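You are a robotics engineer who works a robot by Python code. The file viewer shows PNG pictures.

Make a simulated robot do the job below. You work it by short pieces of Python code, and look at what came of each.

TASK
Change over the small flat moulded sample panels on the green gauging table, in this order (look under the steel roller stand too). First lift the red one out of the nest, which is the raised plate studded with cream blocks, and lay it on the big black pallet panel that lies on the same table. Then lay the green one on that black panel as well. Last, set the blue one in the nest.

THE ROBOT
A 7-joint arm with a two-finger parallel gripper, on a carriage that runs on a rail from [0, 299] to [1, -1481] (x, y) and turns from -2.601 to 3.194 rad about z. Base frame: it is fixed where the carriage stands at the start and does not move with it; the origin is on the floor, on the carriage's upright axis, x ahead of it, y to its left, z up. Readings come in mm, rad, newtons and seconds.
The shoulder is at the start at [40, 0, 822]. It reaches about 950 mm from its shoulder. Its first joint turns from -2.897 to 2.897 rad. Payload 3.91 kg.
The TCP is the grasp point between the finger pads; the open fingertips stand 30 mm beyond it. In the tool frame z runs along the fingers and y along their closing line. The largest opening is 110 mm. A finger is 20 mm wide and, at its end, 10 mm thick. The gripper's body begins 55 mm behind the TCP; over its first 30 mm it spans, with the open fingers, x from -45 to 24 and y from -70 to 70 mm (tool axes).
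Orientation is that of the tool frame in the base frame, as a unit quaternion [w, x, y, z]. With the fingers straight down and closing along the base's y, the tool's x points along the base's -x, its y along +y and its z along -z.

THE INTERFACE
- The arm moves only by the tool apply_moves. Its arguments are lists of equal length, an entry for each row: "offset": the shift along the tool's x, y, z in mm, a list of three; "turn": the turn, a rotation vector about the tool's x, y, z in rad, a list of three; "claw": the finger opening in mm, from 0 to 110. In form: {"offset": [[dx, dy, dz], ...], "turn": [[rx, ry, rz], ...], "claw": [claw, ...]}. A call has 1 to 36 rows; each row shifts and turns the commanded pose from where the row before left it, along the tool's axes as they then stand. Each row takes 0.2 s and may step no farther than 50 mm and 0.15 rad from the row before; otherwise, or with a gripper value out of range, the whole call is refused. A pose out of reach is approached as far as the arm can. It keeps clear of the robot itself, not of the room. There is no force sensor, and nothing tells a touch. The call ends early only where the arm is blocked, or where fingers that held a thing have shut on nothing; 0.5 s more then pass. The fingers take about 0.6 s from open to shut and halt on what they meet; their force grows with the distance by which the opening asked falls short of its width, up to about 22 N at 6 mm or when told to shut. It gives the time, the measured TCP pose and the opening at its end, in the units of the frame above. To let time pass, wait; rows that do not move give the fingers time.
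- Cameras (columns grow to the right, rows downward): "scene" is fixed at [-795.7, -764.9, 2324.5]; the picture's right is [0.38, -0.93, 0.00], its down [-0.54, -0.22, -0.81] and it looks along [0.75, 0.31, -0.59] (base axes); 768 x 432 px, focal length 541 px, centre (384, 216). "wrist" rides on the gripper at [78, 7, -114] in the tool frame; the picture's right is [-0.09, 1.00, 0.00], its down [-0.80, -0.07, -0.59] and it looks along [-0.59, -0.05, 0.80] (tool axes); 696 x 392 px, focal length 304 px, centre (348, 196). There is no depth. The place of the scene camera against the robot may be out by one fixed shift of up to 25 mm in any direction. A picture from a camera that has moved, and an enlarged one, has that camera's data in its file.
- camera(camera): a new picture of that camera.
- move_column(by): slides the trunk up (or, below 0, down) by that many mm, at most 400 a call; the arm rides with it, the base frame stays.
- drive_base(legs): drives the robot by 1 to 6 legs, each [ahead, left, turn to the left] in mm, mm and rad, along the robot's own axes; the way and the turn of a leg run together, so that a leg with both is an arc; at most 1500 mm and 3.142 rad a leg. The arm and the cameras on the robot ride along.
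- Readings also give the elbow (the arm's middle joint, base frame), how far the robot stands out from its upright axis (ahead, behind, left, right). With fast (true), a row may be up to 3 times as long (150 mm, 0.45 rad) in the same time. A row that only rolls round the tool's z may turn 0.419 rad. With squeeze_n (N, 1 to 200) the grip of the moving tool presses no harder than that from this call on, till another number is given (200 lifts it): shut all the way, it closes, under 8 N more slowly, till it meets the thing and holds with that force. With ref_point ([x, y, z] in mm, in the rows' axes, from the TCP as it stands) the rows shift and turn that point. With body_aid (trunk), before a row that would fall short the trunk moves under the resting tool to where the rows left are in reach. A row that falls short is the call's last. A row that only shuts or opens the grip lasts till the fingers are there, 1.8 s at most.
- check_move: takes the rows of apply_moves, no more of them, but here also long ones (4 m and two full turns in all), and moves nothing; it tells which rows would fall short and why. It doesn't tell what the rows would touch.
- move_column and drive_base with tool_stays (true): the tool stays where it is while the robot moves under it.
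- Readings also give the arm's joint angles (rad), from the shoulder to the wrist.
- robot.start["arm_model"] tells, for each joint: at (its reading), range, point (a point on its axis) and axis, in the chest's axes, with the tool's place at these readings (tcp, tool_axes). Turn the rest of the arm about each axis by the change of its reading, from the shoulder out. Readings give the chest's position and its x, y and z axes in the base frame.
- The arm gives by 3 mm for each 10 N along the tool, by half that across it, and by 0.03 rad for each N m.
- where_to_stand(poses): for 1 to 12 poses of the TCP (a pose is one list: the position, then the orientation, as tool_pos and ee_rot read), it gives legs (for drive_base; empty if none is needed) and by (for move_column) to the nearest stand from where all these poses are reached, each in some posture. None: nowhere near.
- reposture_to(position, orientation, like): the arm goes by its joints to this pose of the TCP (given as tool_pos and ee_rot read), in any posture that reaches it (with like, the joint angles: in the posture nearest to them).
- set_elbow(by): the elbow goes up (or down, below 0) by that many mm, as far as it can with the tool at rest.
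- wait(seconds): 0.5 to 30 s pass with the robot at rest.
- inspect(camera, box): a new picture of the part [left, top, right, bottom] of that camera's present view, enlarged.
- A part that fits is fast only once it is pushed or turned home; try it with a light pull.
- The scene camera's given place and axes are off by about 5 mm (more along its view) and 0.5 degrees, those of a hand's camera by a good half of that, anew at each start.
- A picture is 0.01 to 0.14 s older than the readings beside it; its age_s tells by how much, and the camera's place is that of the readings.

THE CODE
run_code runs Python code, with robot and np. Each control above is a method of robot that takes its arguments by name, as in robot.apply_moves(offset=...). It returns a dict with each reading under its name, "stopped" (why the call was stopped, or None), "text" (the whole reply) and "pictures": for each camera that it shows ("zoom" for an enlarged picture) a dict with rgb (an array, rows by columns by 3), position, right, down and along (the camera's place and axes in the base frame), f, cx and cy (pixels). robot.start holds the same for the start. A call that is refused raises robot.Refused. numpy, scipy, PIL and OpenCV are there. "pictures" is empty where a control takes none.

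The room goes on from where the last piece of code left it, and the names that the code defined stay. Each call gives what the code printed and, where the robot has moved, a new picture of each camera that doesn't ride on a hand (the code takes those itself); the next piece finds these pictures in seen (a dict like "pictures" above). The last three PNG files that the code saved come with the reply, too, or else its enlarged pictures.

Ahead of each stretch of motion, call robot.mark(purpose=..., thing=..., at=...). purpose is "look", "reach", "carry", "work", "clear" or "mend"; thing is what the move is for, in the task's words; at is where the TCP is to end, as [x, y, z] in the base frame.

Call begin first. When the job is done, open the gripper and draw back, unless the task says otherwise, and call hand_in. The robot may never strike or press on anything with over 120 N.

Request:
begin()

```text
The code runs in /workdir/runs/start0.
time_s: 0.0
tool_pos: [223.7, -258.6, 999.5]
ee_rot: [0.001, 0.0, 1.0, 0.0]
grip_width: 109.8
joint angles: [0.37, -0.253, -0.461, 1.883, -0.112, 1.487, -0.808]
elbow: [-25.6, 6.7, 1196.7]
trunk travel left (down, up): [-267.0, 323.0]
robot x, y, heading: [1.6, 0.1, -0.0]
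stands out: [278.0, 209.0, 509.0, 1691.0]
chest position: [-0.9, -1.2, 821.6]
chest axes: [[1.0, 0.0, 0.0], [0.0, 1.0, 0.0], [0.0, 0.0, 1.0]]
at 0 s; pictures: scene
```

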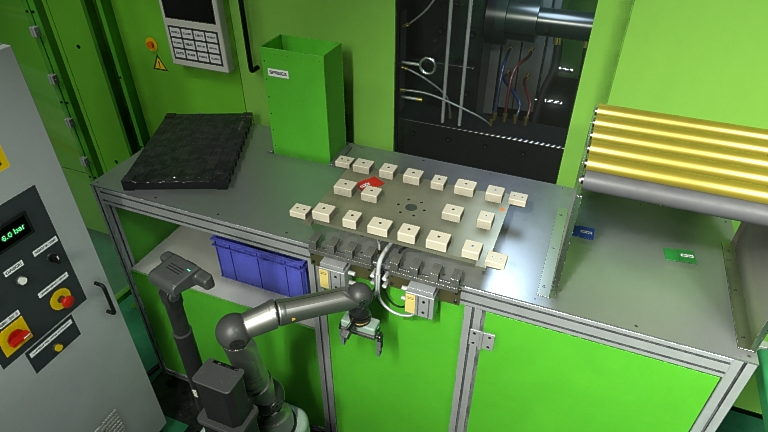

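```python
from PIL import Image
s=robot.start
print({k:v for k,v in s.items() if k not in('pictures','text')})
p=s['pictures']['scene']; print({k:v for k,v in p.items() if k!='rgb'})
def save(p,n): Image.fromarray(np.asarray(p['rgb']).astype(np.uint8)).save(n)
z1=robot.inspect(camera='scene',box=[320,150,448,222])['pictures']['zoom']; save(z1,'z1.png')
z2=robot.inspect(camera='scene',box=[540,180,768,308])['pictures']['zoom']; save(z2,'z2.png')
w=robot.camera(camera='wrist')['pictures']['wrist']; save(w,'w.png')
print({k:v for k,v in z1.items() if k!='rgb'},z1['rgb'].shape)
print({k:v for k,v in w.items() if k!='rgb'})
```

```text
{'stopped': None, 'time_s': 0.0, 'tool_pos': [223.7, -258.6, 999.5], 'ee_rot': [0.001, 0.0, 1.0, 0.0], 'grip_width': 109.8, 'joint angles': [0.37, -0.253, -0.461, 1.883, -0.112, 1.487, -0.808], 'elbow': [-25.6, 6.7, 1196.7], 'trunk travel left (down, up)': [-267.0, 323.0], 'robot x, y, heading': [1.6, 0.1, -0.0], 'stands out': [278.0, 209.0, 509.0, 1691.0], 'chest position': [-0.9, -1.2, 821.6], 'chest axes': [[1.0, 0.0, 0.0], [0.0, 1.0, 0.0], [0.0, 0.0, 1.0]], 'arm_model': {'at': [0.36949, -0.25325, -0.46077, 1.88338, -0.11188, 1.48667, -0.80791], 'range': [[-2.86234, 2.86234], [-1.46608, 2.05949], [-2.56563, 2.56563], [0.03491, 2.56563], [-2.86234, 2.86234], [-2.00713, 2.00713], [-3.00197, 3.00197]], 'point': [[40.0, 0.0, -160.0], [40.0, 0.0, 0.0], [13.4, 10.3, 110.4], [-24.3, 6.9, 376.4], [54.2, -81.3, 404.1], [222.7, -257.7, 383.5], [222.7, -257.7, 313.5]], 'axis': [[0.0, 0.0, -1.0], [0.3612, 0.9325, 0.0], [-0.2336, 0.0905, 0.9681], [0.7249, 0.6798, 0.1114], [0.6885, -0.7203, -0.0842], [0.7229, 0.6909, 0.0], [-0.0001, 0.0001, -1.0]], 'slides': [False, False, False, False, False, False, False], 'tcp': [222.7, -257.6, 178.5], 'tool_axes': [[-1.0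, 0.0001, 0.0001], [0.0001, 1.0, 0.0001], [-0.0001, 0.0001, -1.0]]}}
{'position': array([-795.7, -764.9, 2324.5]), 'right': array([ 0.3795, -0.9252,  0.    ]), 'down': array([-0.5423, -0.2224, -0.8102]), 'along': array([ 0.7496,  0.3075, -0.5861]), 'f': 540.8, 'cx': 384.0, 'cy': 216.0, 'age_s': 0.125}
{'position': array([-795.7, -764.9, 2324.5]), 'right': array([ 0.3795, -0.9252,  0.    ]), 'down': array([-0.5423, -0.2224, -0.8102]), 'along': array([ 0.7496,  0.3075, -0.5861]), 'f': 3244.7, 'cx': 384.0, 'cy': 396.0, 'age_s': 0.125} (432, 768, 3)
{'position': array([ 147.2, -251.3, 1113.9]), 'right': array([8.990e-02, 9.959e-01, 7.000e-04]), 'down': array([ 0.801 , -0.0727,  0.5942]), 'along': array([ 0.5918, -0.0528, -0.8044]), 'f': 303.7, 'cx': 348.0, 'cy': 196.0, 'age_s': 0.106}
at 0 s; pictures: z1.png, z2.png, w.png
```

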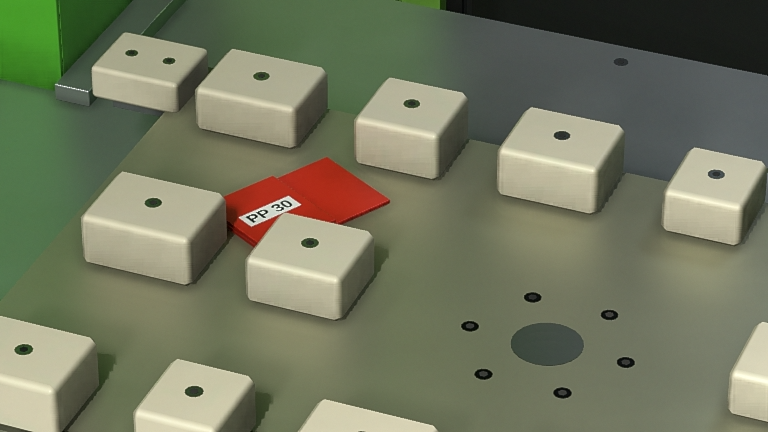

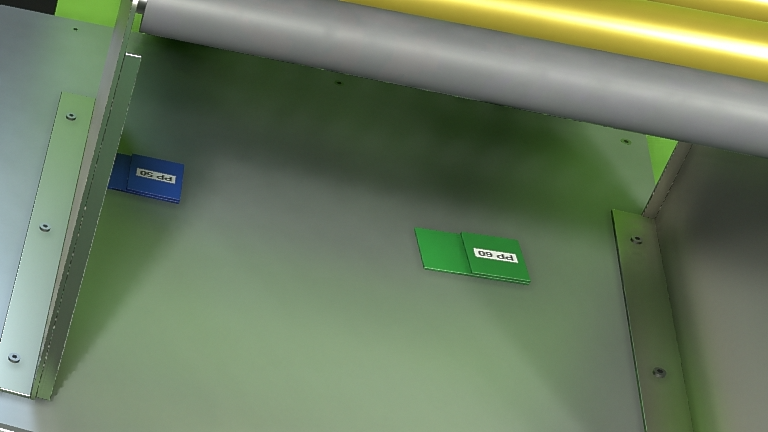

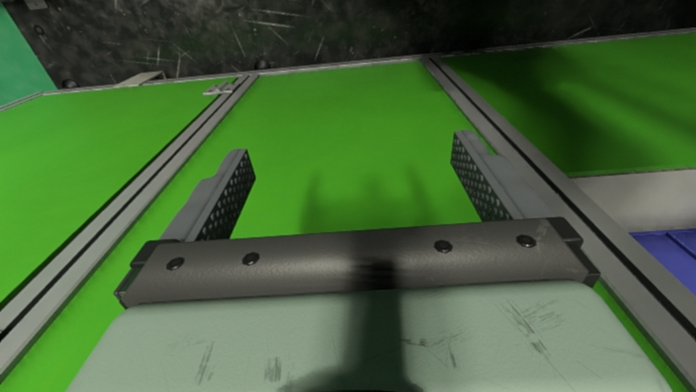

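```python
def zoom(box,n,cam='scene'):
    z=robot.inspect(camera=cam,box=box)['pictures']['zoom']; save(z,n); return z
za=zoom([80,90,336,234],'za.png')
zb=zoom([280,190,536,334],'zb.png')
zc=zoom([480,80,768,380],'zc.png')
for z in (za,zb,zc): print(z['f'],z['cx'],z['cy'],z['rgb'].shape)
```

```text
1622.3 912.0 378.0 (432, 768, 3)
1622.3 312.0 78.0 (432, 768, 3)
778.7 215.0 195.8 (432, 768, 3)
at 0 s; pictures: za.png, zb.png, zc.png
```

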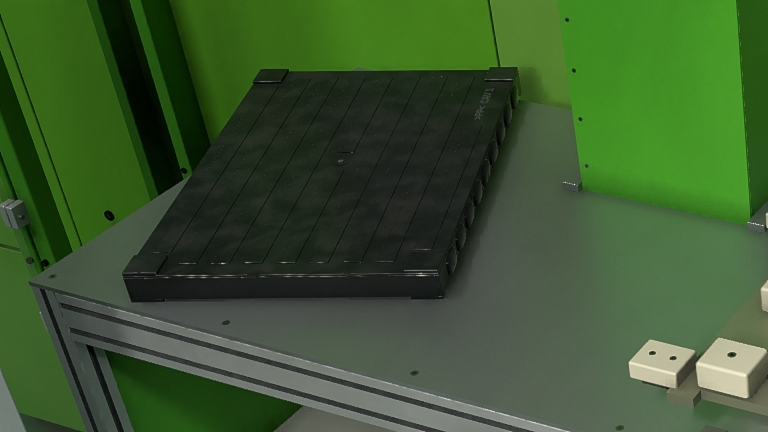

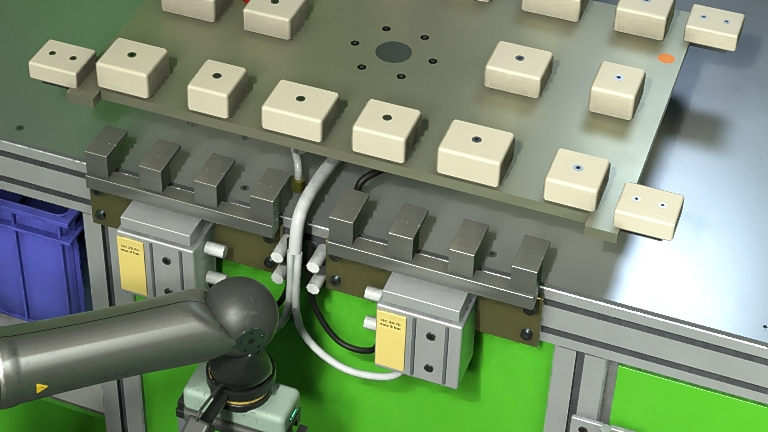

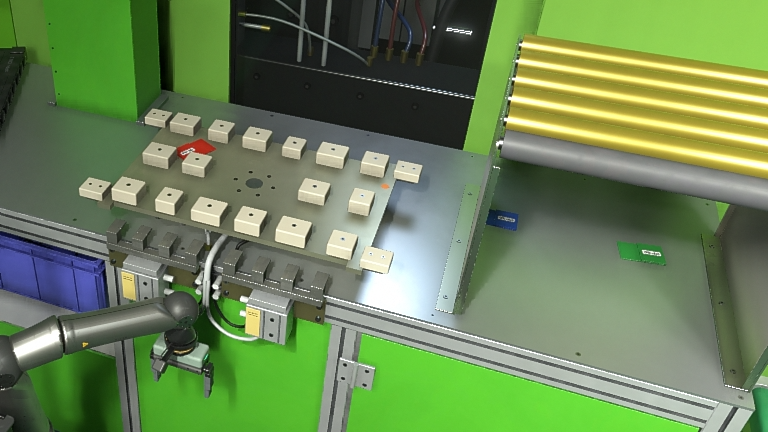

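```python
S0=robot.start['pictures']['scene']; W0=w
def ray(p,u,v):
    d=p['along']+p['right']*(u-p['cx'])/p['f']+p['down']*(v-p['cy'])/p['f']
    return np.array(p['position'],float),d/np.linalg.norm(d)
def onp(p,u,v,val,ax=2):
    o,d=ray(p,u,v); return o+d*(val-o[ax])/d[ax]
def proj(p,P):
    q=np.asarray(P,float)-p['position']; z=q@p['along']
    return np.array([p['cx']+p['f']*(q@p['right'])/z,p['cy']+p['f']*(q@p['down'])/z]).T
def tri(*obs):
    A=np.zeros((3,3));b=np.zeros(3);R=[]
    for p,u,v in obs:
        o,d=ray(p,u,v);M=np.eye(3)-np.outer(d,d);A+=M;b+=M@o;R.append((o,M))
    X=np.linalg.solve(A,b); return X,[round(float(np.linalg.norm(M@(X-o))),1) for o,M in R]
np.set_printoptions(precision=1,suppress=True)
for x in (380,420,460,500):
    print(x,'A',onp(W0,430,60,x,0),onp(W0,600,242,x,0),onp(S0,322,340,x,0),onp(S0,329,420,x,0))
    print(x,'B',onp(W0,243,78,x,0),onp(W0,50,275,x,0),onp(S0,470,330,x,0),onp(S0,459,425,x,0))
    print('  edge',onp(S0,91,184,x,0),onp(S0,470,289,x,0),onp(S0,755,357,x,0))
zd=zoom([440,270,568,400],'zd.png')
ze=zoom([150,40,330,140],'ze.png','wrist')
zf=zoom([128,230,448,432],'zf.png')
```

```text
380 A [380.  -26.4 145.8] [380.  -25.9 902.9] [380.  -32.1 764.6] [380.  -27.4 254.4]
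380 B [ 380.  -595.5  147.7] [ 380.  -594.3  901.2] [ 380.  -573.1 1045.3] [ 380.  -579.9  540.6]
  edge [ 380.   912.5 1226.2] [ 380.  -556.9 1214.7] [  380.  -1286.3  1245.2]
420 A [420.   12.3 -20.5] [420.   12.8 866.7] [420.   -7.2 711.5] [420.   -2.3 183.9]
420 B [ 420.  -654.6  -18.3] [ 420.  -653.2  864.6] [ 420.  -566.6 1001.7] [ 420.  -573.6  479.9]
  edge [ 420.   969.6 1188.8] [ 420.  -549.8 1176.9] [  420.  -1304.   1208.5]
460 A [ 460.    50.9 -186.9] [460.   51.5 830.4] [460.   17.7 658.4] [460.   22.8 113.5]
460 B [ 460.  -713.8 -184.3] [ 460.  -712.2  828.1] [ 460.  -560.   958.2] [ 460.  -567.3  419.3]
  edge [ 460.  1026.7 1151.5] [ 460.  -542.7 1139.2] [  460.  -1321.8  1171.8]
500 A [ 500.    89.5 -353.2] [500.   90.2 794.2] [500.   42.6 605.3] [500.   47.9  43.1]
500 B [ 500.  -772.9 -350.4] [ 500.  -771.1  791.5] [ 500.  -553.5  914.7] [ 500.  -561.1  358.6]
  edge [ 500.  1083.7 1114.1] [ 500.  -535.7 1101.4] [  500.  -1339.5  1135. ]
at 0 s; pictures: zd.png, ze.png, zf.png
```

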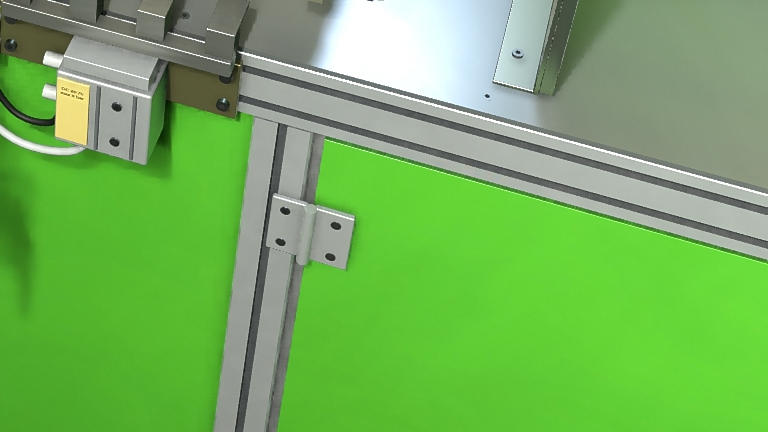

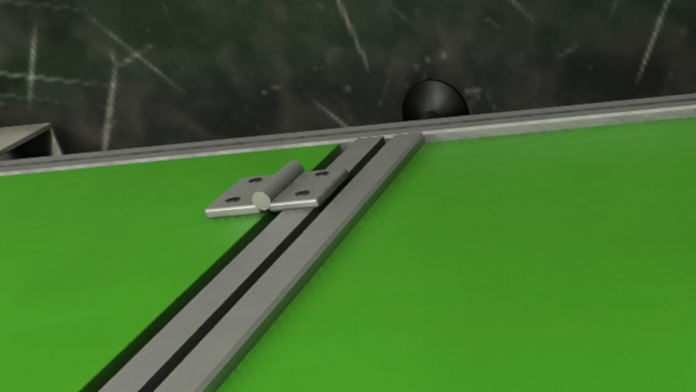

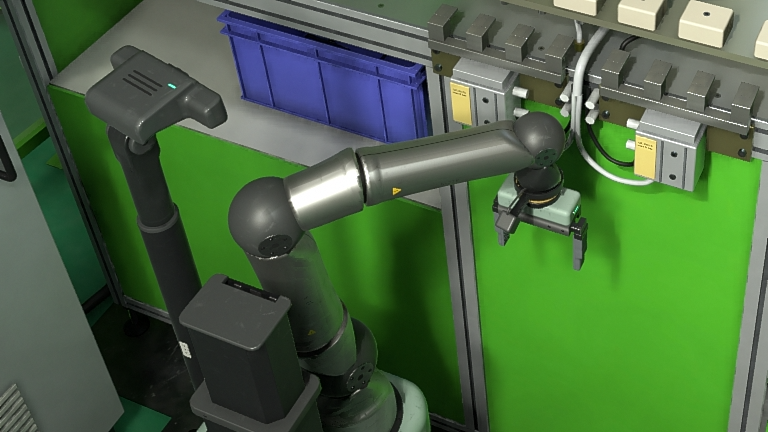

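```python
for x in (355,360,365,370,375,380):
    print(x,onp(ze,383,141,x,0),onp(ze,147,390,x,0),onp(zd,283,127,x,0),onp(zd,241,430,x,0))
    print('   edge',onp(zd,243,53,x,0),onp(zd,767,194,x,0),onp(za,30,283,x,0),onp(za,540,419,x,0))
zg=zoom([335,160,405,210],'zg.png')
zh=zoom([520,160,648,310],'zh.png')
zi=zoom([660,190,768,380],'zi.png')
```

```text
355 [ 355.  -546.3  233.5] [ 355.  -546.4  635.7] [ 355.  -579.1 1167.1] [ 355.  -578.5  726.1]
   edge [ 355.  -536.  1241.3] [ 355.  -967.5 1242.1] [ 355.   883.1 1246.6] [ 355.   146.7 1248.8]
360 [ 360.  -553.4  212.3] [ 360.  -553.5  624.2] [ 360.  -578.3 1162. ] [ 360.  -577.7  719.1]
   edge [ 360.  -535.  1236.6] [ 360.  -968.4 1237.4] [ 360.   890.2 1241.9] [ 360.   150.6 1244.1]
365 [ 365.  -560.5  191.1] [ 365.  -560.6  612.7] [ 365.  -577.5 1157. ] [ 365.  -576.9  712.2]
   edge [ 365.  -534.  1231.9] [ 365.  -969.3 1232.7] [ 365.   897.4 1237.2] [ 365.   154.6 1239.5]
370 [ 370.  -567.6  169.9] [ 370.  -567.7  601.2] [ 370.  -576.7 1152. ] [ 370.  -576.1  705.3]
   edge [ 370.  -533.  1227.2] [ 370.  -970.1 1227.9] [ 370.   904.5 1232.5] [ 370.   158.6 1234.8]
375 [ 375.  -574.7  148.7] [ 375.  -574.8  589.7] [ 375.  -575.9 1147. ] [ 375.  -575.3  698.3]
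   edge [ 375.  -532.  1222.4] [ 375.  -971.  1223.2] [ 375.   911.7 1227.9] [ 375.   162.5 1230.1]
380 [ 380.  -581.8  127.5] [ 380.  -581.9  578.2] [ 380.  -575.1 1141.9] [ 380.  -574.4  691.4]
   edge [ 380.  -531.  1217.7] [ 380.  -971.9 1218.5] [ 380.   918.9 1223.2] [ 380.   166.5 1225.4]
at 0 s; pictures: zg.png, zh.png, zi.png
```

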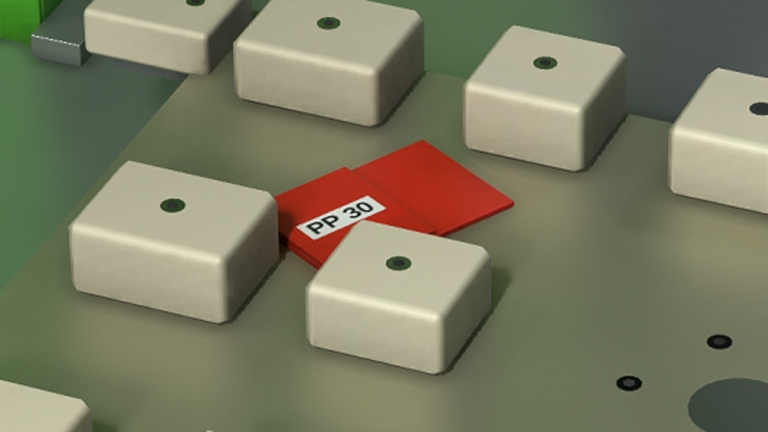

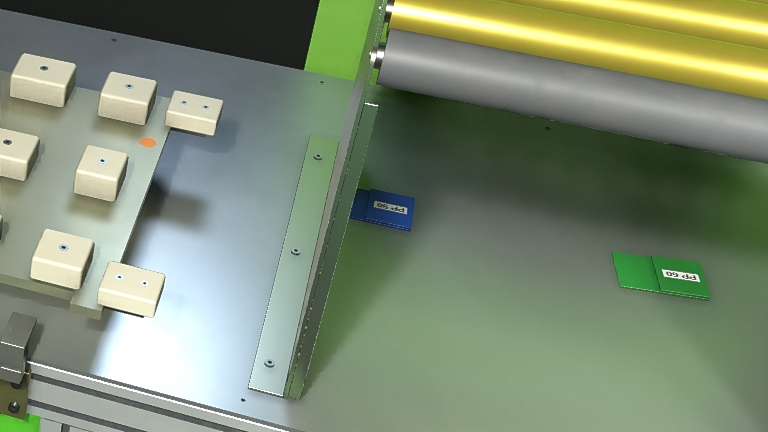

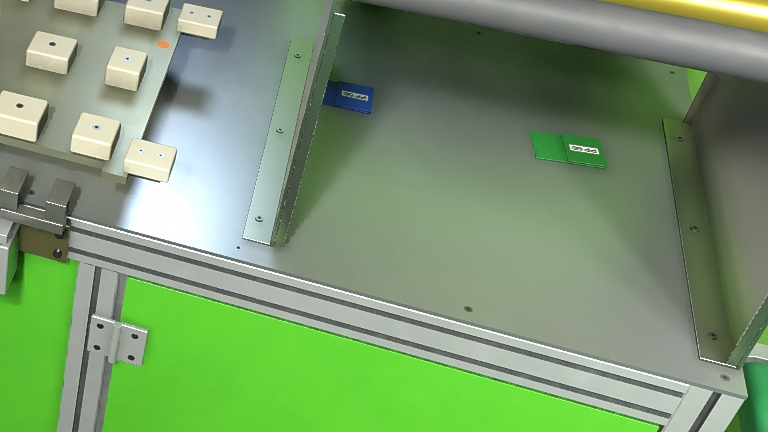

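```python
import cv2
ZT=1223
print('green',[onp(z2,*q,ZT) for q in [(415,229),(424,269),(530,285),(519,242)]])
print('blue',[onp(z2,*q,ZT) for q in [(184,168),(180,204),(109,189),(117,155)]])
print('left foot',[onp(zh,*q,ZT) for q in [(248,389),(283,396),(300,399),(310,137),(335,140)]])
print('right foot',[onp(zi,*q,ZT) for q in [(700,359),(732,367),(663,120),(684,122)]])
print('pallet',[onp(za,*q,ZT) for q in [(132,302),(444,298)]])
a=onp(za,132,302,ZT); print(onp(za,123,275,a[0],0)); a=onp(za,444,298,ZT); print(onp(za,440,273,a[0],0))
print('pallet top',[onp(za,*q,ZT+42) for q in [(123,275),(440,273),(517,70),(262,71)]])
a=onp(zh,300,399,ZT); print('flange top',onp(zh,378,104,a[0],0))
for zz in (1260,1290,1320): print('red',zz,[onp(zg,*q,zz) for q in [(422,141),(514,203),(347,168)]])
zj=zoom([320,270,420,370],'zj.png')
im=np.ascontiguousarray(zj['rgb']).astype(np.uint8).copy()
for dx in(-10,10):
  for dy in(-65,-55,55,65):
    u=proj(zj,[223.7+dx,-258.6+dy,969.5]); cv2.circle(im,(int(u[0]),int(u[1])),2,(255,0,0),-1)
Image.fromarray(im).save('zj.png')
zk=zoom([540,90,700,220],'zk.png')
zl=zoom([640,90,768,380],'zl.png')
```

```text
green [array([  792. , -1083.4,  1223. ]), array([  731.7, -1090.7,  1223. ]), array([  744.2, -1180.5,  1223. ]), array([  808.3, -1174.2,  1223. ])]
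blue [array([ 808.6, -871.1, 1223. ]), array([ 746.9, -872.6, 1223. ]), array([ 745.2, -806. , 1223. ]), array([ 805.5, -806.9, 1223. ])]
left foot [array([ 419.9, -743.6, 1223. ]), array([ 423.1, -777.6, 1223. ]), array([ 425.2, -793.9, 1223. ]), array([ 895.3, -740.4, 1223. ]), array([ 900.4, -769.7, 1223. ])]
right foot [array([  421.2, -1260.4,  1223. ]), array([  421.9, -1292.7,  1223. ]), array([  892.5, -1260. ,  1223. ]), array([  898.8, -1287.3,  1223. ])]
pallet [array([ 395. ,  767.9, 1223. ]), array([ 549.3,  415.7, 1223. ])]
[ 395.   767.7 1262.5]
[ 549.3  414.1 1260. ]
pallet top [array([ 392.2,  764.1, 1265. ]), array([ 543. ,  408.6, 1265. ]), array([1067.4,  644.4, 1265. ]), array([ 918.4,  998.4, 1265. ])]
flange top [ 425.2 -795.7 1576.8]
red 1260 [array([ 786.2,  -77.2, 1260. ]), array([ 755.1, -132.9, 1260. ]), array([ 753.8,  -56.1, 1260. ])]
red 1290 [array([ 741.6,  -96.6, 1290. ]), array([ 711.4, -150.7, 1290. ]), array([ 710.1,  -76. , 1290. ])]
red 1320 [array([ 697. , -115.9, 1320. ]), array([ 667.7, -168.5, 1320. ]), array([ 666.5,  -96. , 1320. ])]
at 0 s; pictures: zj.png, zk.png, zl.png
```

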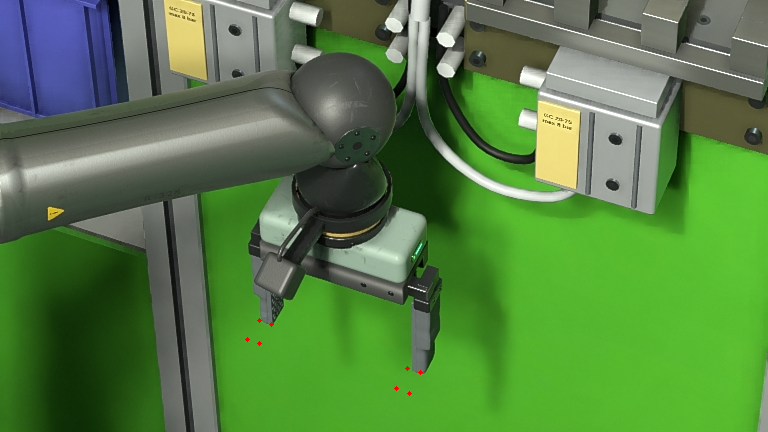

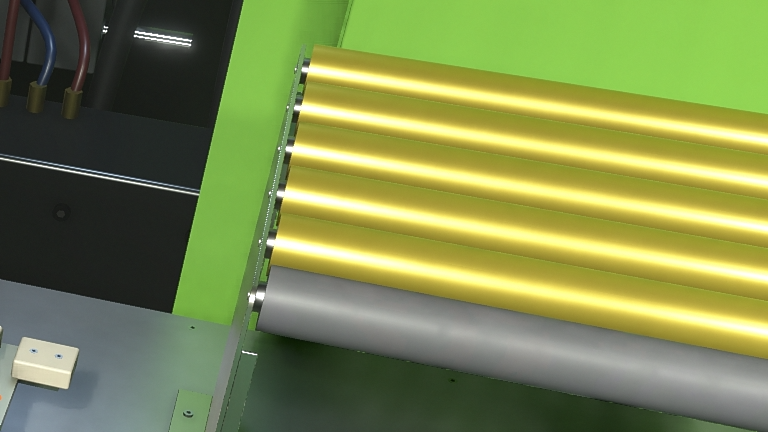

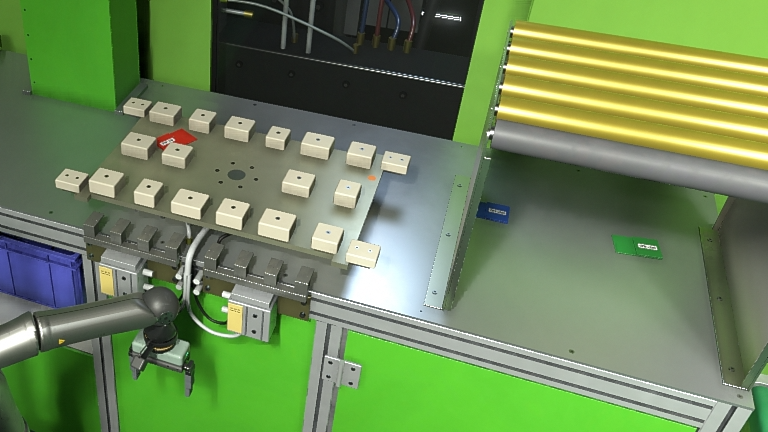

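```python
SH=np.array([-12.3,6.9,-12.2])
def C(p):
    q=dict(p); q['position']=np.array(S0['position'])+SH; return q
ZT=1202
print('rollers',[onp(C(zk),*q,-775,1) for q in [(253,297),(266,242),(278,194),(286,149),(294,107),(303,68)]])
print('flange top',onp(C(zk),243,353,-772,1))
print('left foot',[onp(C(zh),*q,ZT) for q in [(248,389),(283,396),(300,399),(310,137),(335,140)]])
a=onp(C(zh),300,399,ZT); print('flange top',onp(C(zh),378,104,a[0],0))
for x in (425,450,475,500): print(x,onp(C(zk),253,297,x,0),onp(C(zk),256,330,x,0))
zm=zoom([560,215,608,250],'zm.png')
zn=zoom([450,225,540,300],'zn.png')
zo=zoom([655,238,711,272],'zo.png')
```

```text
rollers [array([ 336.8, -775. , 1654.3]), array([ 370.5, -775. , 1679.8]), array([ 371.1, -775. , 1717.2]), array([ 530. , -775. , 1675.4]), array([ 679.1, -775. , 1643.2]), array([ 725.8, -775. , 1658.4])]
flange top [   9.2 -772.  1809.9]
left foot [array([ 417.3, -736.5, 1202. ]), array([ 420.6, -770.8, 1202. ]), array([ 422.7, -787.3, 1202. ]), array([ 896.5, -733.3, 1202. ]), array([ 901.7, -762.8, 1202. ])]
flange top [ 422.7 -789.  1558.7]
425 [ 425.  -776.3 1603.6] [ 425.  -784.1 1576.3]
450 [ 450.  -776.7 1589.2] [ 450.  -784.6 1561.4]
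475 [ 475.  -777.1 1574.9] [ 475.  -785.1 1546.5]
500 [ 500.  -777.4 1560.5] [ 500.  -785.7 1531.6]
at 0 s; pictures: zm.png, zn.png, zo.png
```

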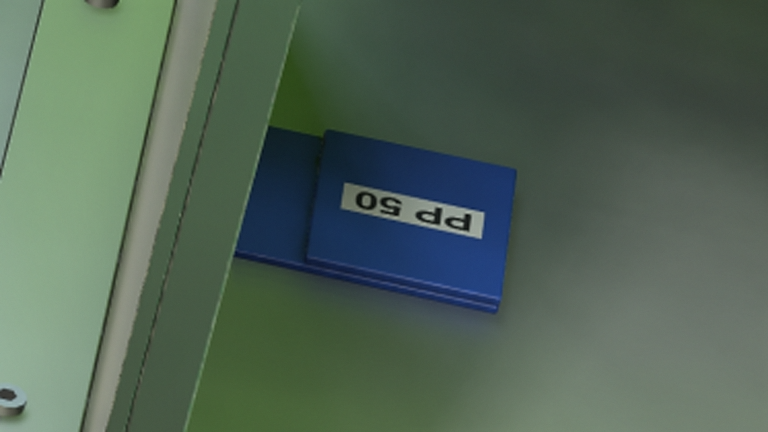

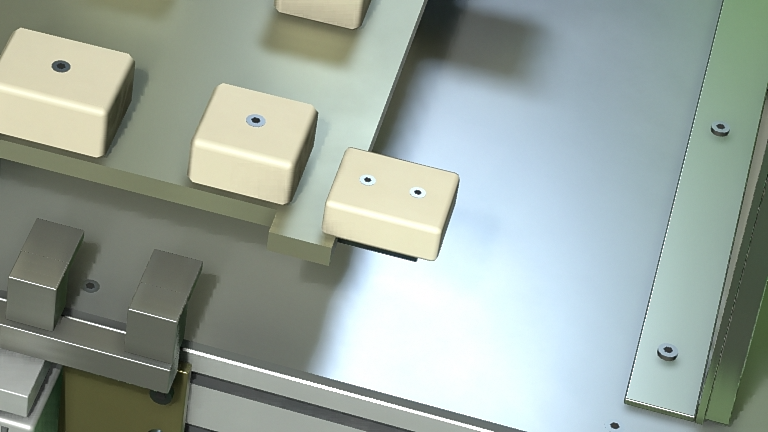

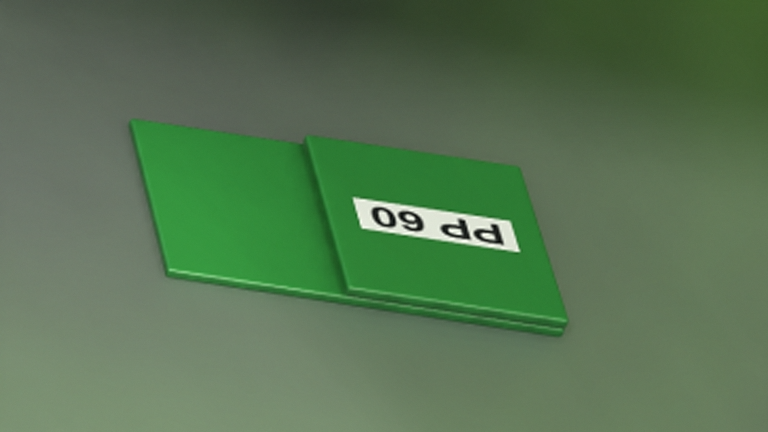

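```python
g=[onp(C(zo),131,121,ZT+3),onp(C(zo),167,270,ZT+3),onp(C(zo),567,320,ZT+6),onp(C(zo),521,168,ZT+6)]
print(g,[np.linalg.norm(g[i]-g[(i+1)%4]) for i in range(4)],np.mean(g,0))
a=onp(C(zo),564,336,ZT); print(a,onp(C(zo),567,320,a[0],0))
print('gstep',onp(C(zo),307,136,ZT+6),onp(C(zo),349,288,ZT+6))
b=[onp(C(zm),*q,ZT+6) for q in [(326,130),(308,258),(500,297),(517,169)]]; print(b)
a=onp(C(zm),497,313,ZT); print(a,onp(C(zm),500,297,a[0],0))
from scipy.spatial.transform import Rotation as Rot, Slerp
from scipy.optimize import least_squares
AM=robot.start['arm_model']; Q0=np.array(AM['at']); RNG=np.array(AM['range'])
def fk(q,chest=np.zeros(3),Rc=np.eye(3)):
    R=np.eye(3);t=np.zeros(3);pts=[]
    for i in range(7):
        p=np.array(AM['point'][i]);a=np.array(AM['axis'][i]);a=a/np.linalg.norm(a)
        pts.append(Rc@(R@p+t)+chest)
        Ri=Rot.from_rotvec(a*(q[i]-Q0[i])).as_matrix()
        t=t+R@(p-Ri@p);R=R@Ri
    return Rc@(R@np.array(AM['tcp'])+t)+chest,Rc@R@np.array(AM['tool_axes']).T,np.array(pts)
print(fk(np.zeros(7)))
for q4 in (0.035,0.2,0.4,0.6): 
    P=fk([0,0,0,q4,0,0,0])[2]; print(q4,np.linalg.norm(P[5]-P[1]))
def quat(R):
    x,y,z,w_=Rot.from_matrix(R).as_quat(); return [w_,x,y,z]
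def q2R(q): return Rot.from_quat([q[1],q[2],q[3],q[0]]).as_matrix()
RD=np.diag([-1.,1,-1])
def ori(yaw,tilt=0,roll=0):
    # yaw about base z (deg); tilt: fingers lean toward the heading yaw
    return Rot.from_euler('z',yaw,degrees=True).as_matrix()@Rot.from_euler('y',-tilt,degrees=True).as_matrix()@Rot.from_euler('x',roll,degrees=True).as_matrix()@RD
for name,P,R in [('red',[745,-85,1290],ori(-33,15)),('red',[745,-85,1290],ori(-33,30)),('green',[755,-1127,1230],ori(7,20)),('green',[755,-1127,1230],ori(7,30)),('blue',[777,-845,1233],ori(90,0)),('pallet',[600,560,1275],ori(0,30))]:
    print(name,robot.where_to_stand(poses=[list(P)+quat(R)])['text'])
```

```text
[array([  789.8, -1077.9,  1205. ]), array([  730. , -1085.7,  1205. ]), array([  742.6, -1175.1,  1208. ]), array([  802.4, -1167.6,  1208. ])] [np.float64(60.259859055556504), np.float64(90.387764804304), np.float64(60.31457311901295), np.float64(90.70681269250514)] [  766.2 -1126.6  1206.5]
[  744.1 -1176.4  1202. ] [  744.1 -1175.6  1206.9]
gstep [  795.8 -1118.2  1208. ] [  735.5 -1126.2  1208. ]
[array([ 805.3, -814.2, 1208. ]), array([ 744.1, -816. , 1208. ]), array([ 746. , -865.2, 1208. ]), array([ 806.7, -864.5, 1208. ])]
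[ 747.  -865.6 1202. ] [ 747.  -865.2 1207.3]
(array([ 40. ,   0. , 945.1]), array([[ 1.,  0.,  0.],
       [-0.,  1., -0.],
       [-0.,  0.,  1.]]), array([[  40. ,    0. , -160. ],
       [  40. ,    0. ,    0. ],
       [  40. ,   -0. ,  114. ],
       [  77.8,   -0. ,  380. ],
       [  40. ,    0. ,  495.3],
       [  40. ,   -0.1,  740.1],
       [  40. ,   -0.1,  810.1]]))
0.035 741.3134692859444
0.2 743.952527963661
0.4 740.3724405071479
0.6 729.4001939535531
red legs: None
by: None
red legs: None
by: None
green legs: None
by: None
green legs: [[0.6, -1050.2, 0.0]]
by: 300.0
blue legs: None
by: None
pallet legs: [[-0.2, 303.4, 0.0]]
by: 300.0
at 0 s; pictures: scene
```

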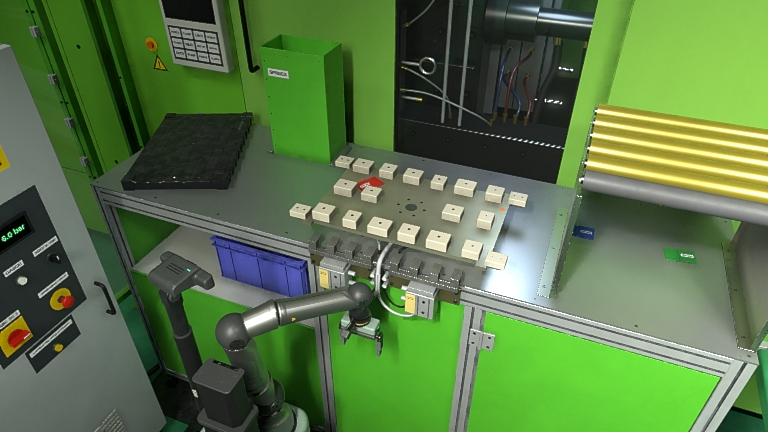

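```python
zp=zoom([170,110,290,230],'zp.png','wrist')
zq=zoom([420,110,540,230],'zq.png','wrist')
P0=np.array(robot.start['tool_pos']);R0=q2R(robot.start['ee_rot'])
for z,n in((zp,'zp.png'),(zq,'zq.png')):
    im=np.ascontiguousarray(z['rgb']).astype(np.uint8).copy()
    for dx in(-10,10):
        for dy in(-65,-55,55,65):
            for dz in (0,30):
                u=proj(z,P0+R0@[dx,dy,dz]); cv2.circle(im,(int(u[0]),int(u[1])),2,(255,0,0),-1)
    Image.fromarray(im).save(n)
print('cabinet foot',onp(C(zf),124,410,0),onp(C(zf),100,431,0))
a=onp(C(zj),678,112,362,0); print('cyl',a,onp(C(zj),660,123,a[2]))
a=onp(C(zj),672,172,362,0); print('cyl',a,onp(C(zj),651,213,a[2]))
zr=zoom([285,145,535,285],'zr.png')
```

```text
cabinet foot [202.1 780.8   0. ] [140.6 794.5   0. ]
cyl [ 362.  -456.7 1144.8] [ 346.7 -448.3 1144.8]
cyl [ 362.  -455.9 1084.5] [ 318.1 -454.4 1084.5]
at 0 s; pictures: zp.png, zq.png, zr.png
```

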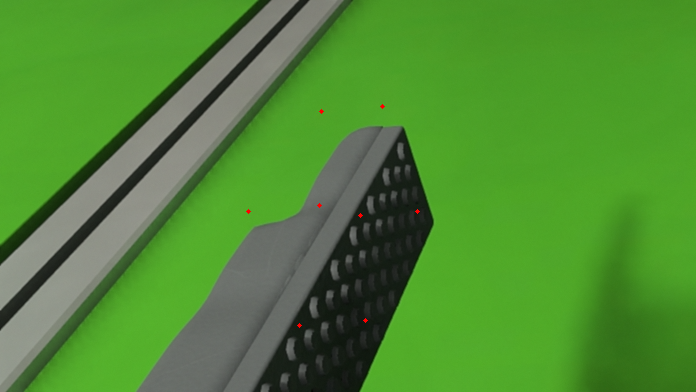

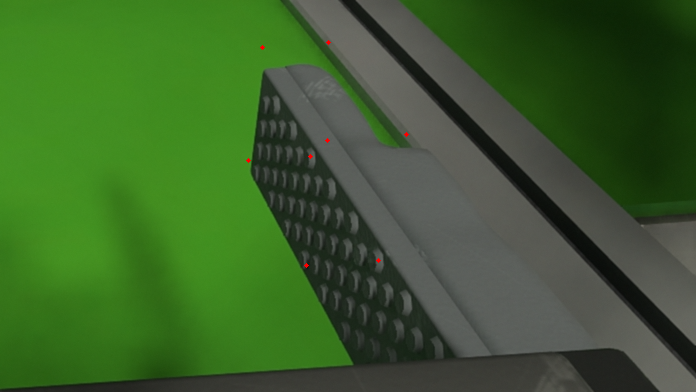

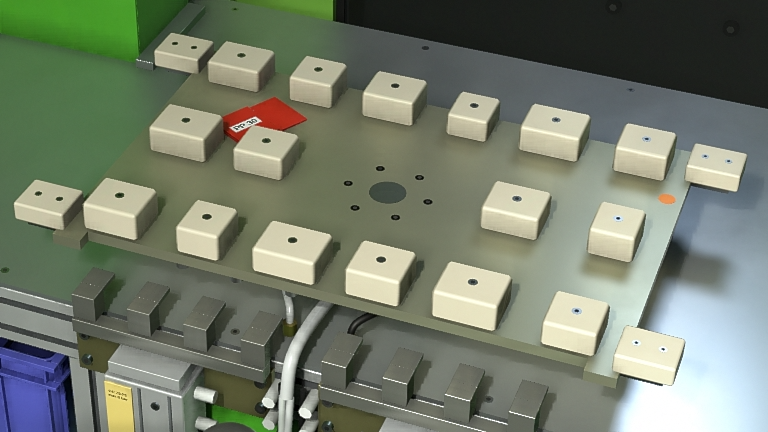

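```python
from scipy.interpolate import PchipInterpolator
from scipy.spatial.transform import RotationSpline
class St: pass
st=St(); st.P=P0.copy(); st.R=R0.copy(); st.claw=110.; st.last=robot.start
def show(r):
    st.last=r
    P=np.array(r['tool_pos']);R=q2R(r['ee_rot'])
    print('t',r['time_s'],'stopped',r['stopped'],'P',P,'err',P-st.P,'roterr(mrad)',Rot.from_matrix(R@st.R.T).as_rotvec()*1000,'grip',r['grip_width'])
    print('   q',r['joint angles'],'elbow',r['elbow'],'base',r['robot x, y, heading'],'chest',r['chest position'])
def sync(r):
    st.P=np.array(r['tool_pos'],float);st.R=q2R(r['ee_rot']);show(r)
def path(wps,step=40,astep=0.12,P=None,R=None,ease=True):
    P=st.P if P is None else P; R=st.R if R is None else R
    Ps=np.array([P]+[w[0] for w in wps],float);Rs=Rot.from_matrix([R]+[w[1] for w in wps]);cs=[st.claw]
    for w_ in wps: cs.append(w_[2] if len(w_)>2 else cs[-1])
    d=np.maximum(np.maximum(np.linalg.norm(np.diff(Ps,axis=0),axis=1)/step,(Rs[:-1].inv()*Rs[1:]).magnitude()/astep),1e-3)
    t=np.r_[0,np.cumsum(d)]
    fp=PchipInterpolator(t,Ps);fr=Slerp(t,Rs)
    tt=np.linspace(0,t[-1],600);PP=fp(tt);RR=fr(tt)
    dd=np.maximum(np.linalg.norm(np.diff(PP,axis=0),axis=1)/step,(RR[:-1].inv()*RR[1:]).magnitude()/astep)+1e-9
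    L=np.r_[0,np.cumsum(dd)]
    n=int(np.ceil(L[-1]+(1 if ease and L[-1]>1 else 0)))
    wt=np.ones(n)
    if ease and n>2: wt[0]=wt[-1]=0.5
    ts=np.clip(np.interp(np.cumsum(wt)/wt.sum()*L[-1],L,tt),0,t[-1])
    return [(fp(x),fr(x).as_matrix(),float(np.interp(x,t,cs))) for x in ts]
def rows(poses):
    P,R=st.P,st.R;o=[];tu=[];c=[]
    for p,r,cl in poses:
        o.append((R.T@(p-P)).tolist());tu.append(Rot.from_matrix(R.T@r).as_rotvec().tolist());c.append(cl);P,R=p,r
    return dict(offset=o,turn=tu,claw=c)
def run(poses,**kw):
    r=robot.apply_moves(**rows(poses),**kw)
    st.P,st.R,st.claw=np.array(poses[-1][0],float),poses[-1][1],poses[-1][2]
    show(r)
    if r['stopped']: print(r['text'])
    return r
def go(wps,step=40,astep=0.12,**kw): return run(path(wps,step,astep),**kw)
def chk(wps,step=45,astep=0.14): print(robot.check_move(**rows(path(wps,step,astep)))['text'])
WP={}
def wpic(n):
    r=robot.camera(camera='wrist');p=dict(r['pictures']['wrist']);p['P']=np.array(st.last['tool_pos']);p['R']=q2R(st.last['ee_rot']);p['Pc']=st.P.copy();p['Rc']=st.R.copy();WP[n]=p
    Image.fromarray(np.asarray(p['rgb']).astype(np.uint8)).resize((1392,784),Image.LANCZOS).save(n+'.png');return p
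robot.mark(purpose='reach',thing='red sample panel',at=[540,-30,1430])
r=go([([195,-140,1100],ori(-10,0),100)])
if not r['stopped']:
    r=robot.move_column(by=320); sync(r)
    chk([([540,-30,1430],ori(-28,15),90)])
```

```text
t 3.3 stopped None P [ 194.1 -137.3 1101.5] err [-0.9  2.7  1.5] roterr(mrad) [ 0.   0.  -1.7] grip 99.8
   q [1.431, -0.513, 0.34, 1.773, 0.171, 1.85, -0.908] elbow [30.1, 153.6, 1171.1] base [1.6, 0.1, -0.0] chest [-0.9, -1.2, 821.4]
t 7.6 stopped None P [ 193.8 -138.3 1418.6] err [0. 0. 0.] roterr(mrad) [0. 0. 0.] grip 99.8
   q [1.429, -0.511, 0.34, 1.778, 0.171, 1.848, -0.908] elbow [29.7, 157.9, 1492.4] base [1.6, 0.1, -0.0] chest [0.3, 0.1, 1141.4]
every row is in reach
at 8 s; pictures: scene
```

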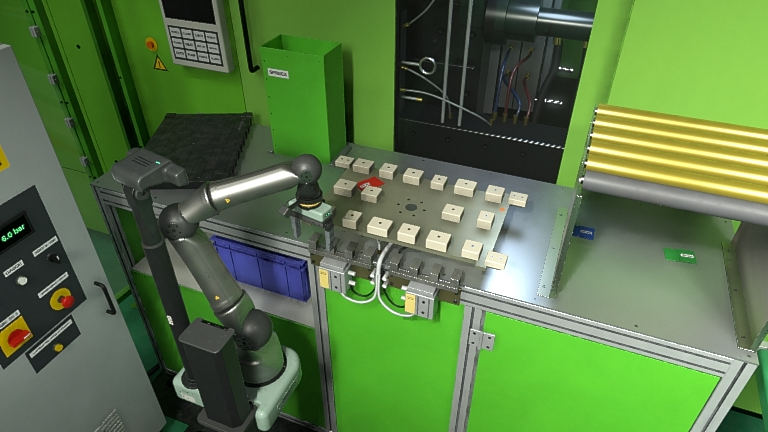

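```python
zs1=zoom([270,150,370,260],'zs1.png'); zs1['P']=st.P.copy(); zs1['R']=st.R.copy()
r=go([([560,-20,1425],ori(-28,18),90)])
wpic('w1')
```

```text
t 10.3 stopped None P [ 560.9  -19.7 1424.8] err [ 0.9  0.3 -0.2] roterr(mrad) [ 0.1  1.5 -0.4] grip 91.1
   q [2.288, -0.517, 1.676, 1.122, 0.52, 1.593, 0.084] elbow [195.0, 119.6, 1470.2] base [1.6, 0.1, -0.0] chest [0.4, 0.0, 1141.7]
at 10 s; pictures: scene, zs1.png, w1.png
```

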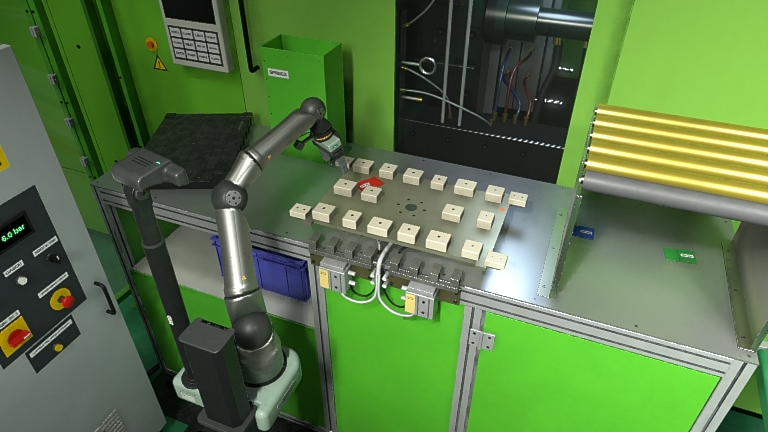

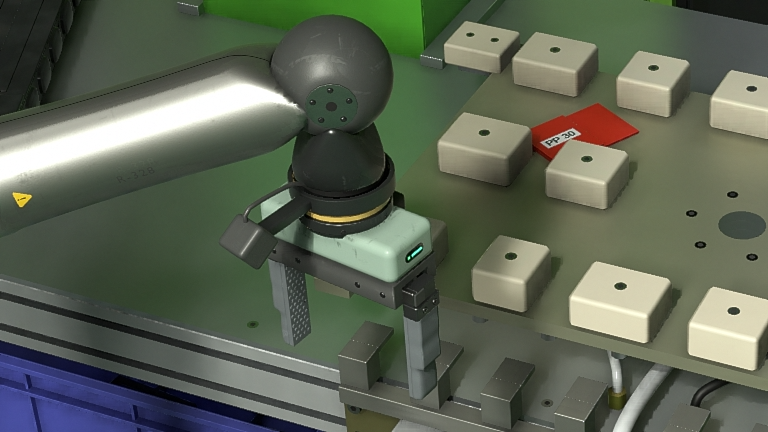

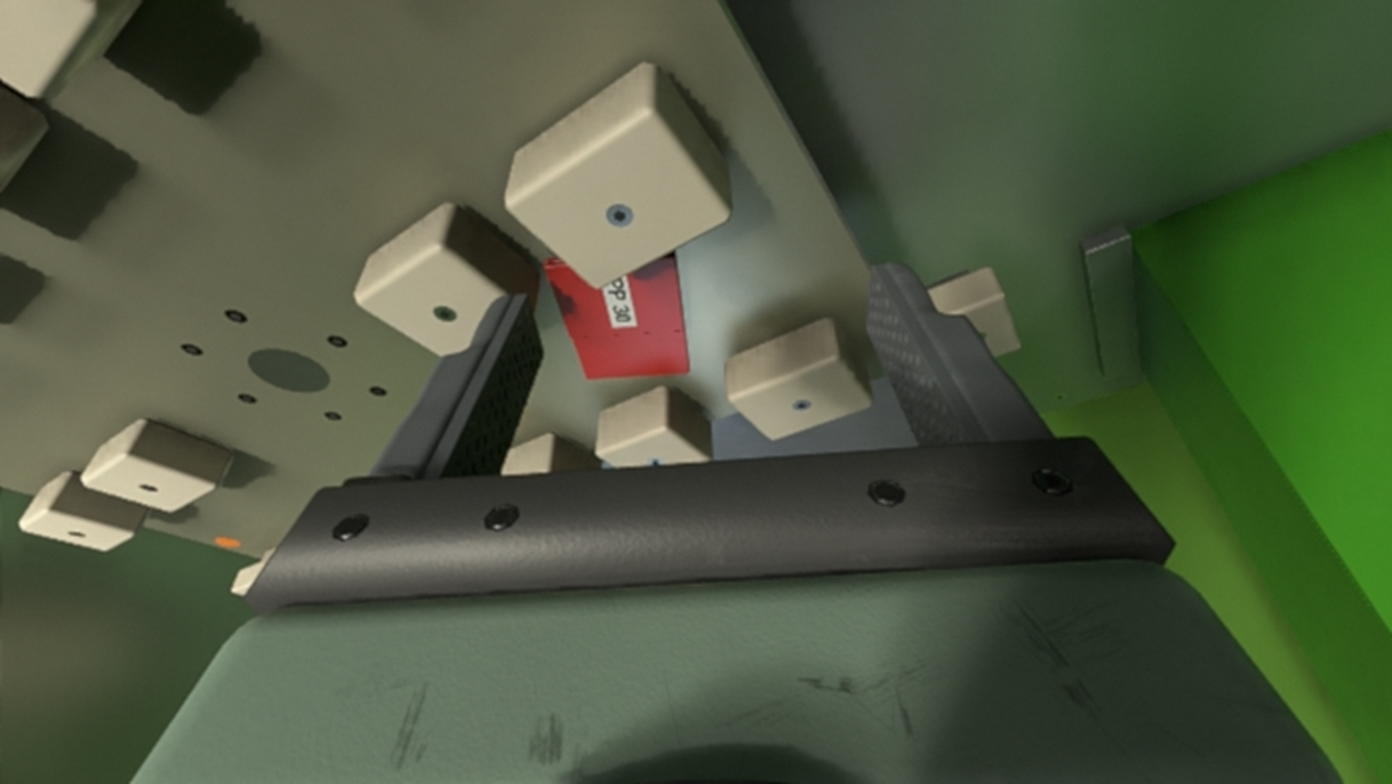

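```python
w1=WP['w1']
cor={'rA':((587,379),(389,201)),'rB':((689,373),(328,158)),'b1':((620,215),(153,202)),'b2':((444,313),(310,242)),'b3':((801,405),(261,76)),'disc':((288,370),(547,344)),
's1':((236,316),(484,374)),'s2':((337,341),(469,326)),'s3':((378,391),(532,297)),'s4':((333,415),(609,315)),'s5':((247,398),(626,362)),'s6':((191,349),(562,393))}
for k,(a,b) in cor.items(): print(k,tri((w1,a[0]/2,a[1]/2),(C(z1),*b)))
print('orange',tri((w1,227/2,542/2),(C(zr),667,199)))
w1z=zoom([240,110,400,200],'w1z.png','wrist')
zs2=zoom([285,90,385,190],'zs2.png'); zs2['P']=st.P.copy(); zs2['R']=st.R.copy()
```

```text
rA (array([ 666.2, -157.1, 1302.1]), [1.6, 1.6])
rB (array([ 693.6, -106.7, 1303.3]), [1.1, 1.1])
b1 (array([ 569.3,  -54.2, 1333.7]), [2.0, 2.0])
b2 (array([ 570.4, -149.2, 1329.5]), [1.6, 1.6])
b3 (array([ 716.5,  -53.5, 1334. ]), [0.1, 0.1])
disc (array([ 571. , -289.4, 1297.5]), [1.6, 1.6])
s1 (array([ 533.3, -267.4, 1296.9]), [2.2, 2.2])
s2 (array([ 571.2, -244. , 1297.9]), [2.1, 2.1])
s3 (array([ 610.1, -266.3, 1298.2]), [1.7, 1.7])
s4 (array([ 610.4, -311.5, 1297.6]), [1.6, 1.6])
s5 (array([ 572. , -334.7, 1297.3]), [1.8, 1.8])
s6 (array([ 532.9, -312.3, 1296.9]), [2.3, 2.3])
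orange (array([ 671.9, -567.6, 1297.8]), [1.6, 1.6])
at 10 s; pictures: w1z.png, zs2.png
```

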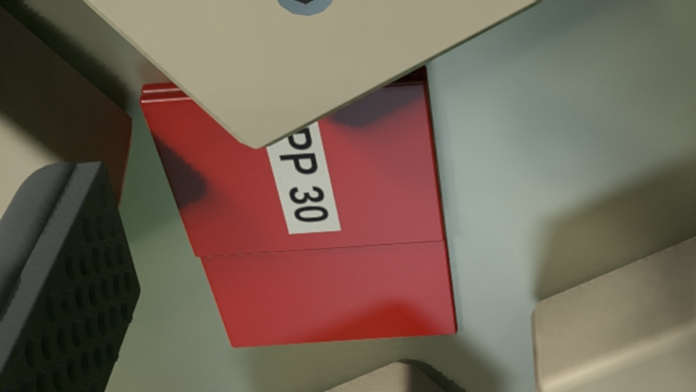

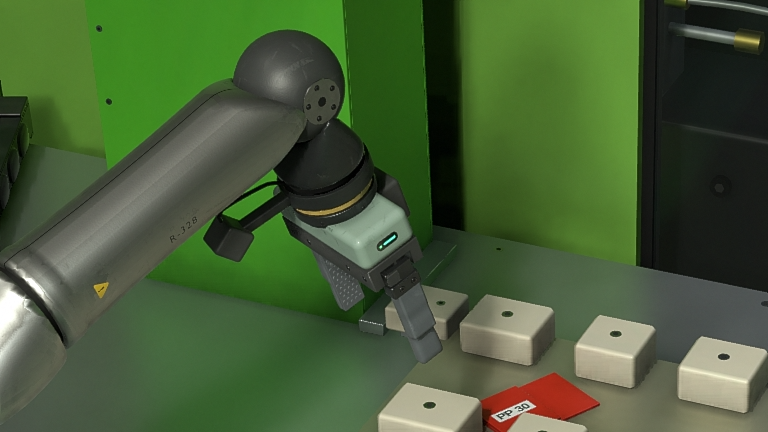

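```python
def ortho(p,z,x0,x1,y0,y1,s=4):
    xs=np.arange(x1,x0,-1/s);ys=np.arange(y1,y0,-1/s)
    X,Y=np.meshgrid(xs,ys,indexing='ij');uv=proj(p,np.c_[X.ravel(),Y.ravel(),np.full(X.size,z)])
    im=cv2.remap(np.ascontiguousarray(p['rgb']).astype(np.uint8),(uv[:,0]-.5).reshape(X.shape).astype(np.float32),(uv[:,1]-.5).reshape(X.shape).astype(np.float32),cv2.INTER_CUBIC)
    g=20 if s>=3 else 50
    for x in range(int(np.ceil(x0/g)*g),int(x1),g):
        v=int((x1-x)*s);im[v,::4]=255;cv2.putText(im,str(x),(0,v),0,0.4,(255,255,0),1)
    for y in range(int(np.ceil(y0/g)*g),int(y1),g):
        u=min(int((y1-y)*s),im.shape[1]-1);im[::4,u]=255;cv2.putText(im,str(y),(u,10),0,0.4,(255,255,0),1)
    return im
Image.fromarray(np.hstack([ortho(w1,1300,531,731,-211,-21,3.5),ortho(C(z1),1300,531,731,-211,-21,3.5)])).save('o.png')
zj0=zj
cr=[Image.fromarray(np.asarray(z['rgb']).astype(np.uint8)).crop(b).resize((720,420),Image.LANCZOS) for z,b in((zj,(230,250,470,390)),(zs1,(240,280,480,420)),(zs2,(260,240,500,380)))]
o=Image.new('RGB',(1440,840));o.paste(cr[0],(0,0));o.paste(cr[1],(720,0));o.paste(cr[2],(0,420));o.save('tips.png')
print([onp(w1z,*q) for q in [(141,102,1303),(424,83,1303),(456,333,1300.5),(232,347,1300.5),(132,118,1298)]])
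```

```text
[array([ 593.1, -117.5, 1303. ]), array([ 621.6,  -66.5, 1303. ]), array([ 698.5, -109.1, 1300.5]), array([ 670. , -160.5, 1300.5]), array([ 598.4, -126.1, 1298. ])]
at 10 s; pictures: o.png, tips.png
```

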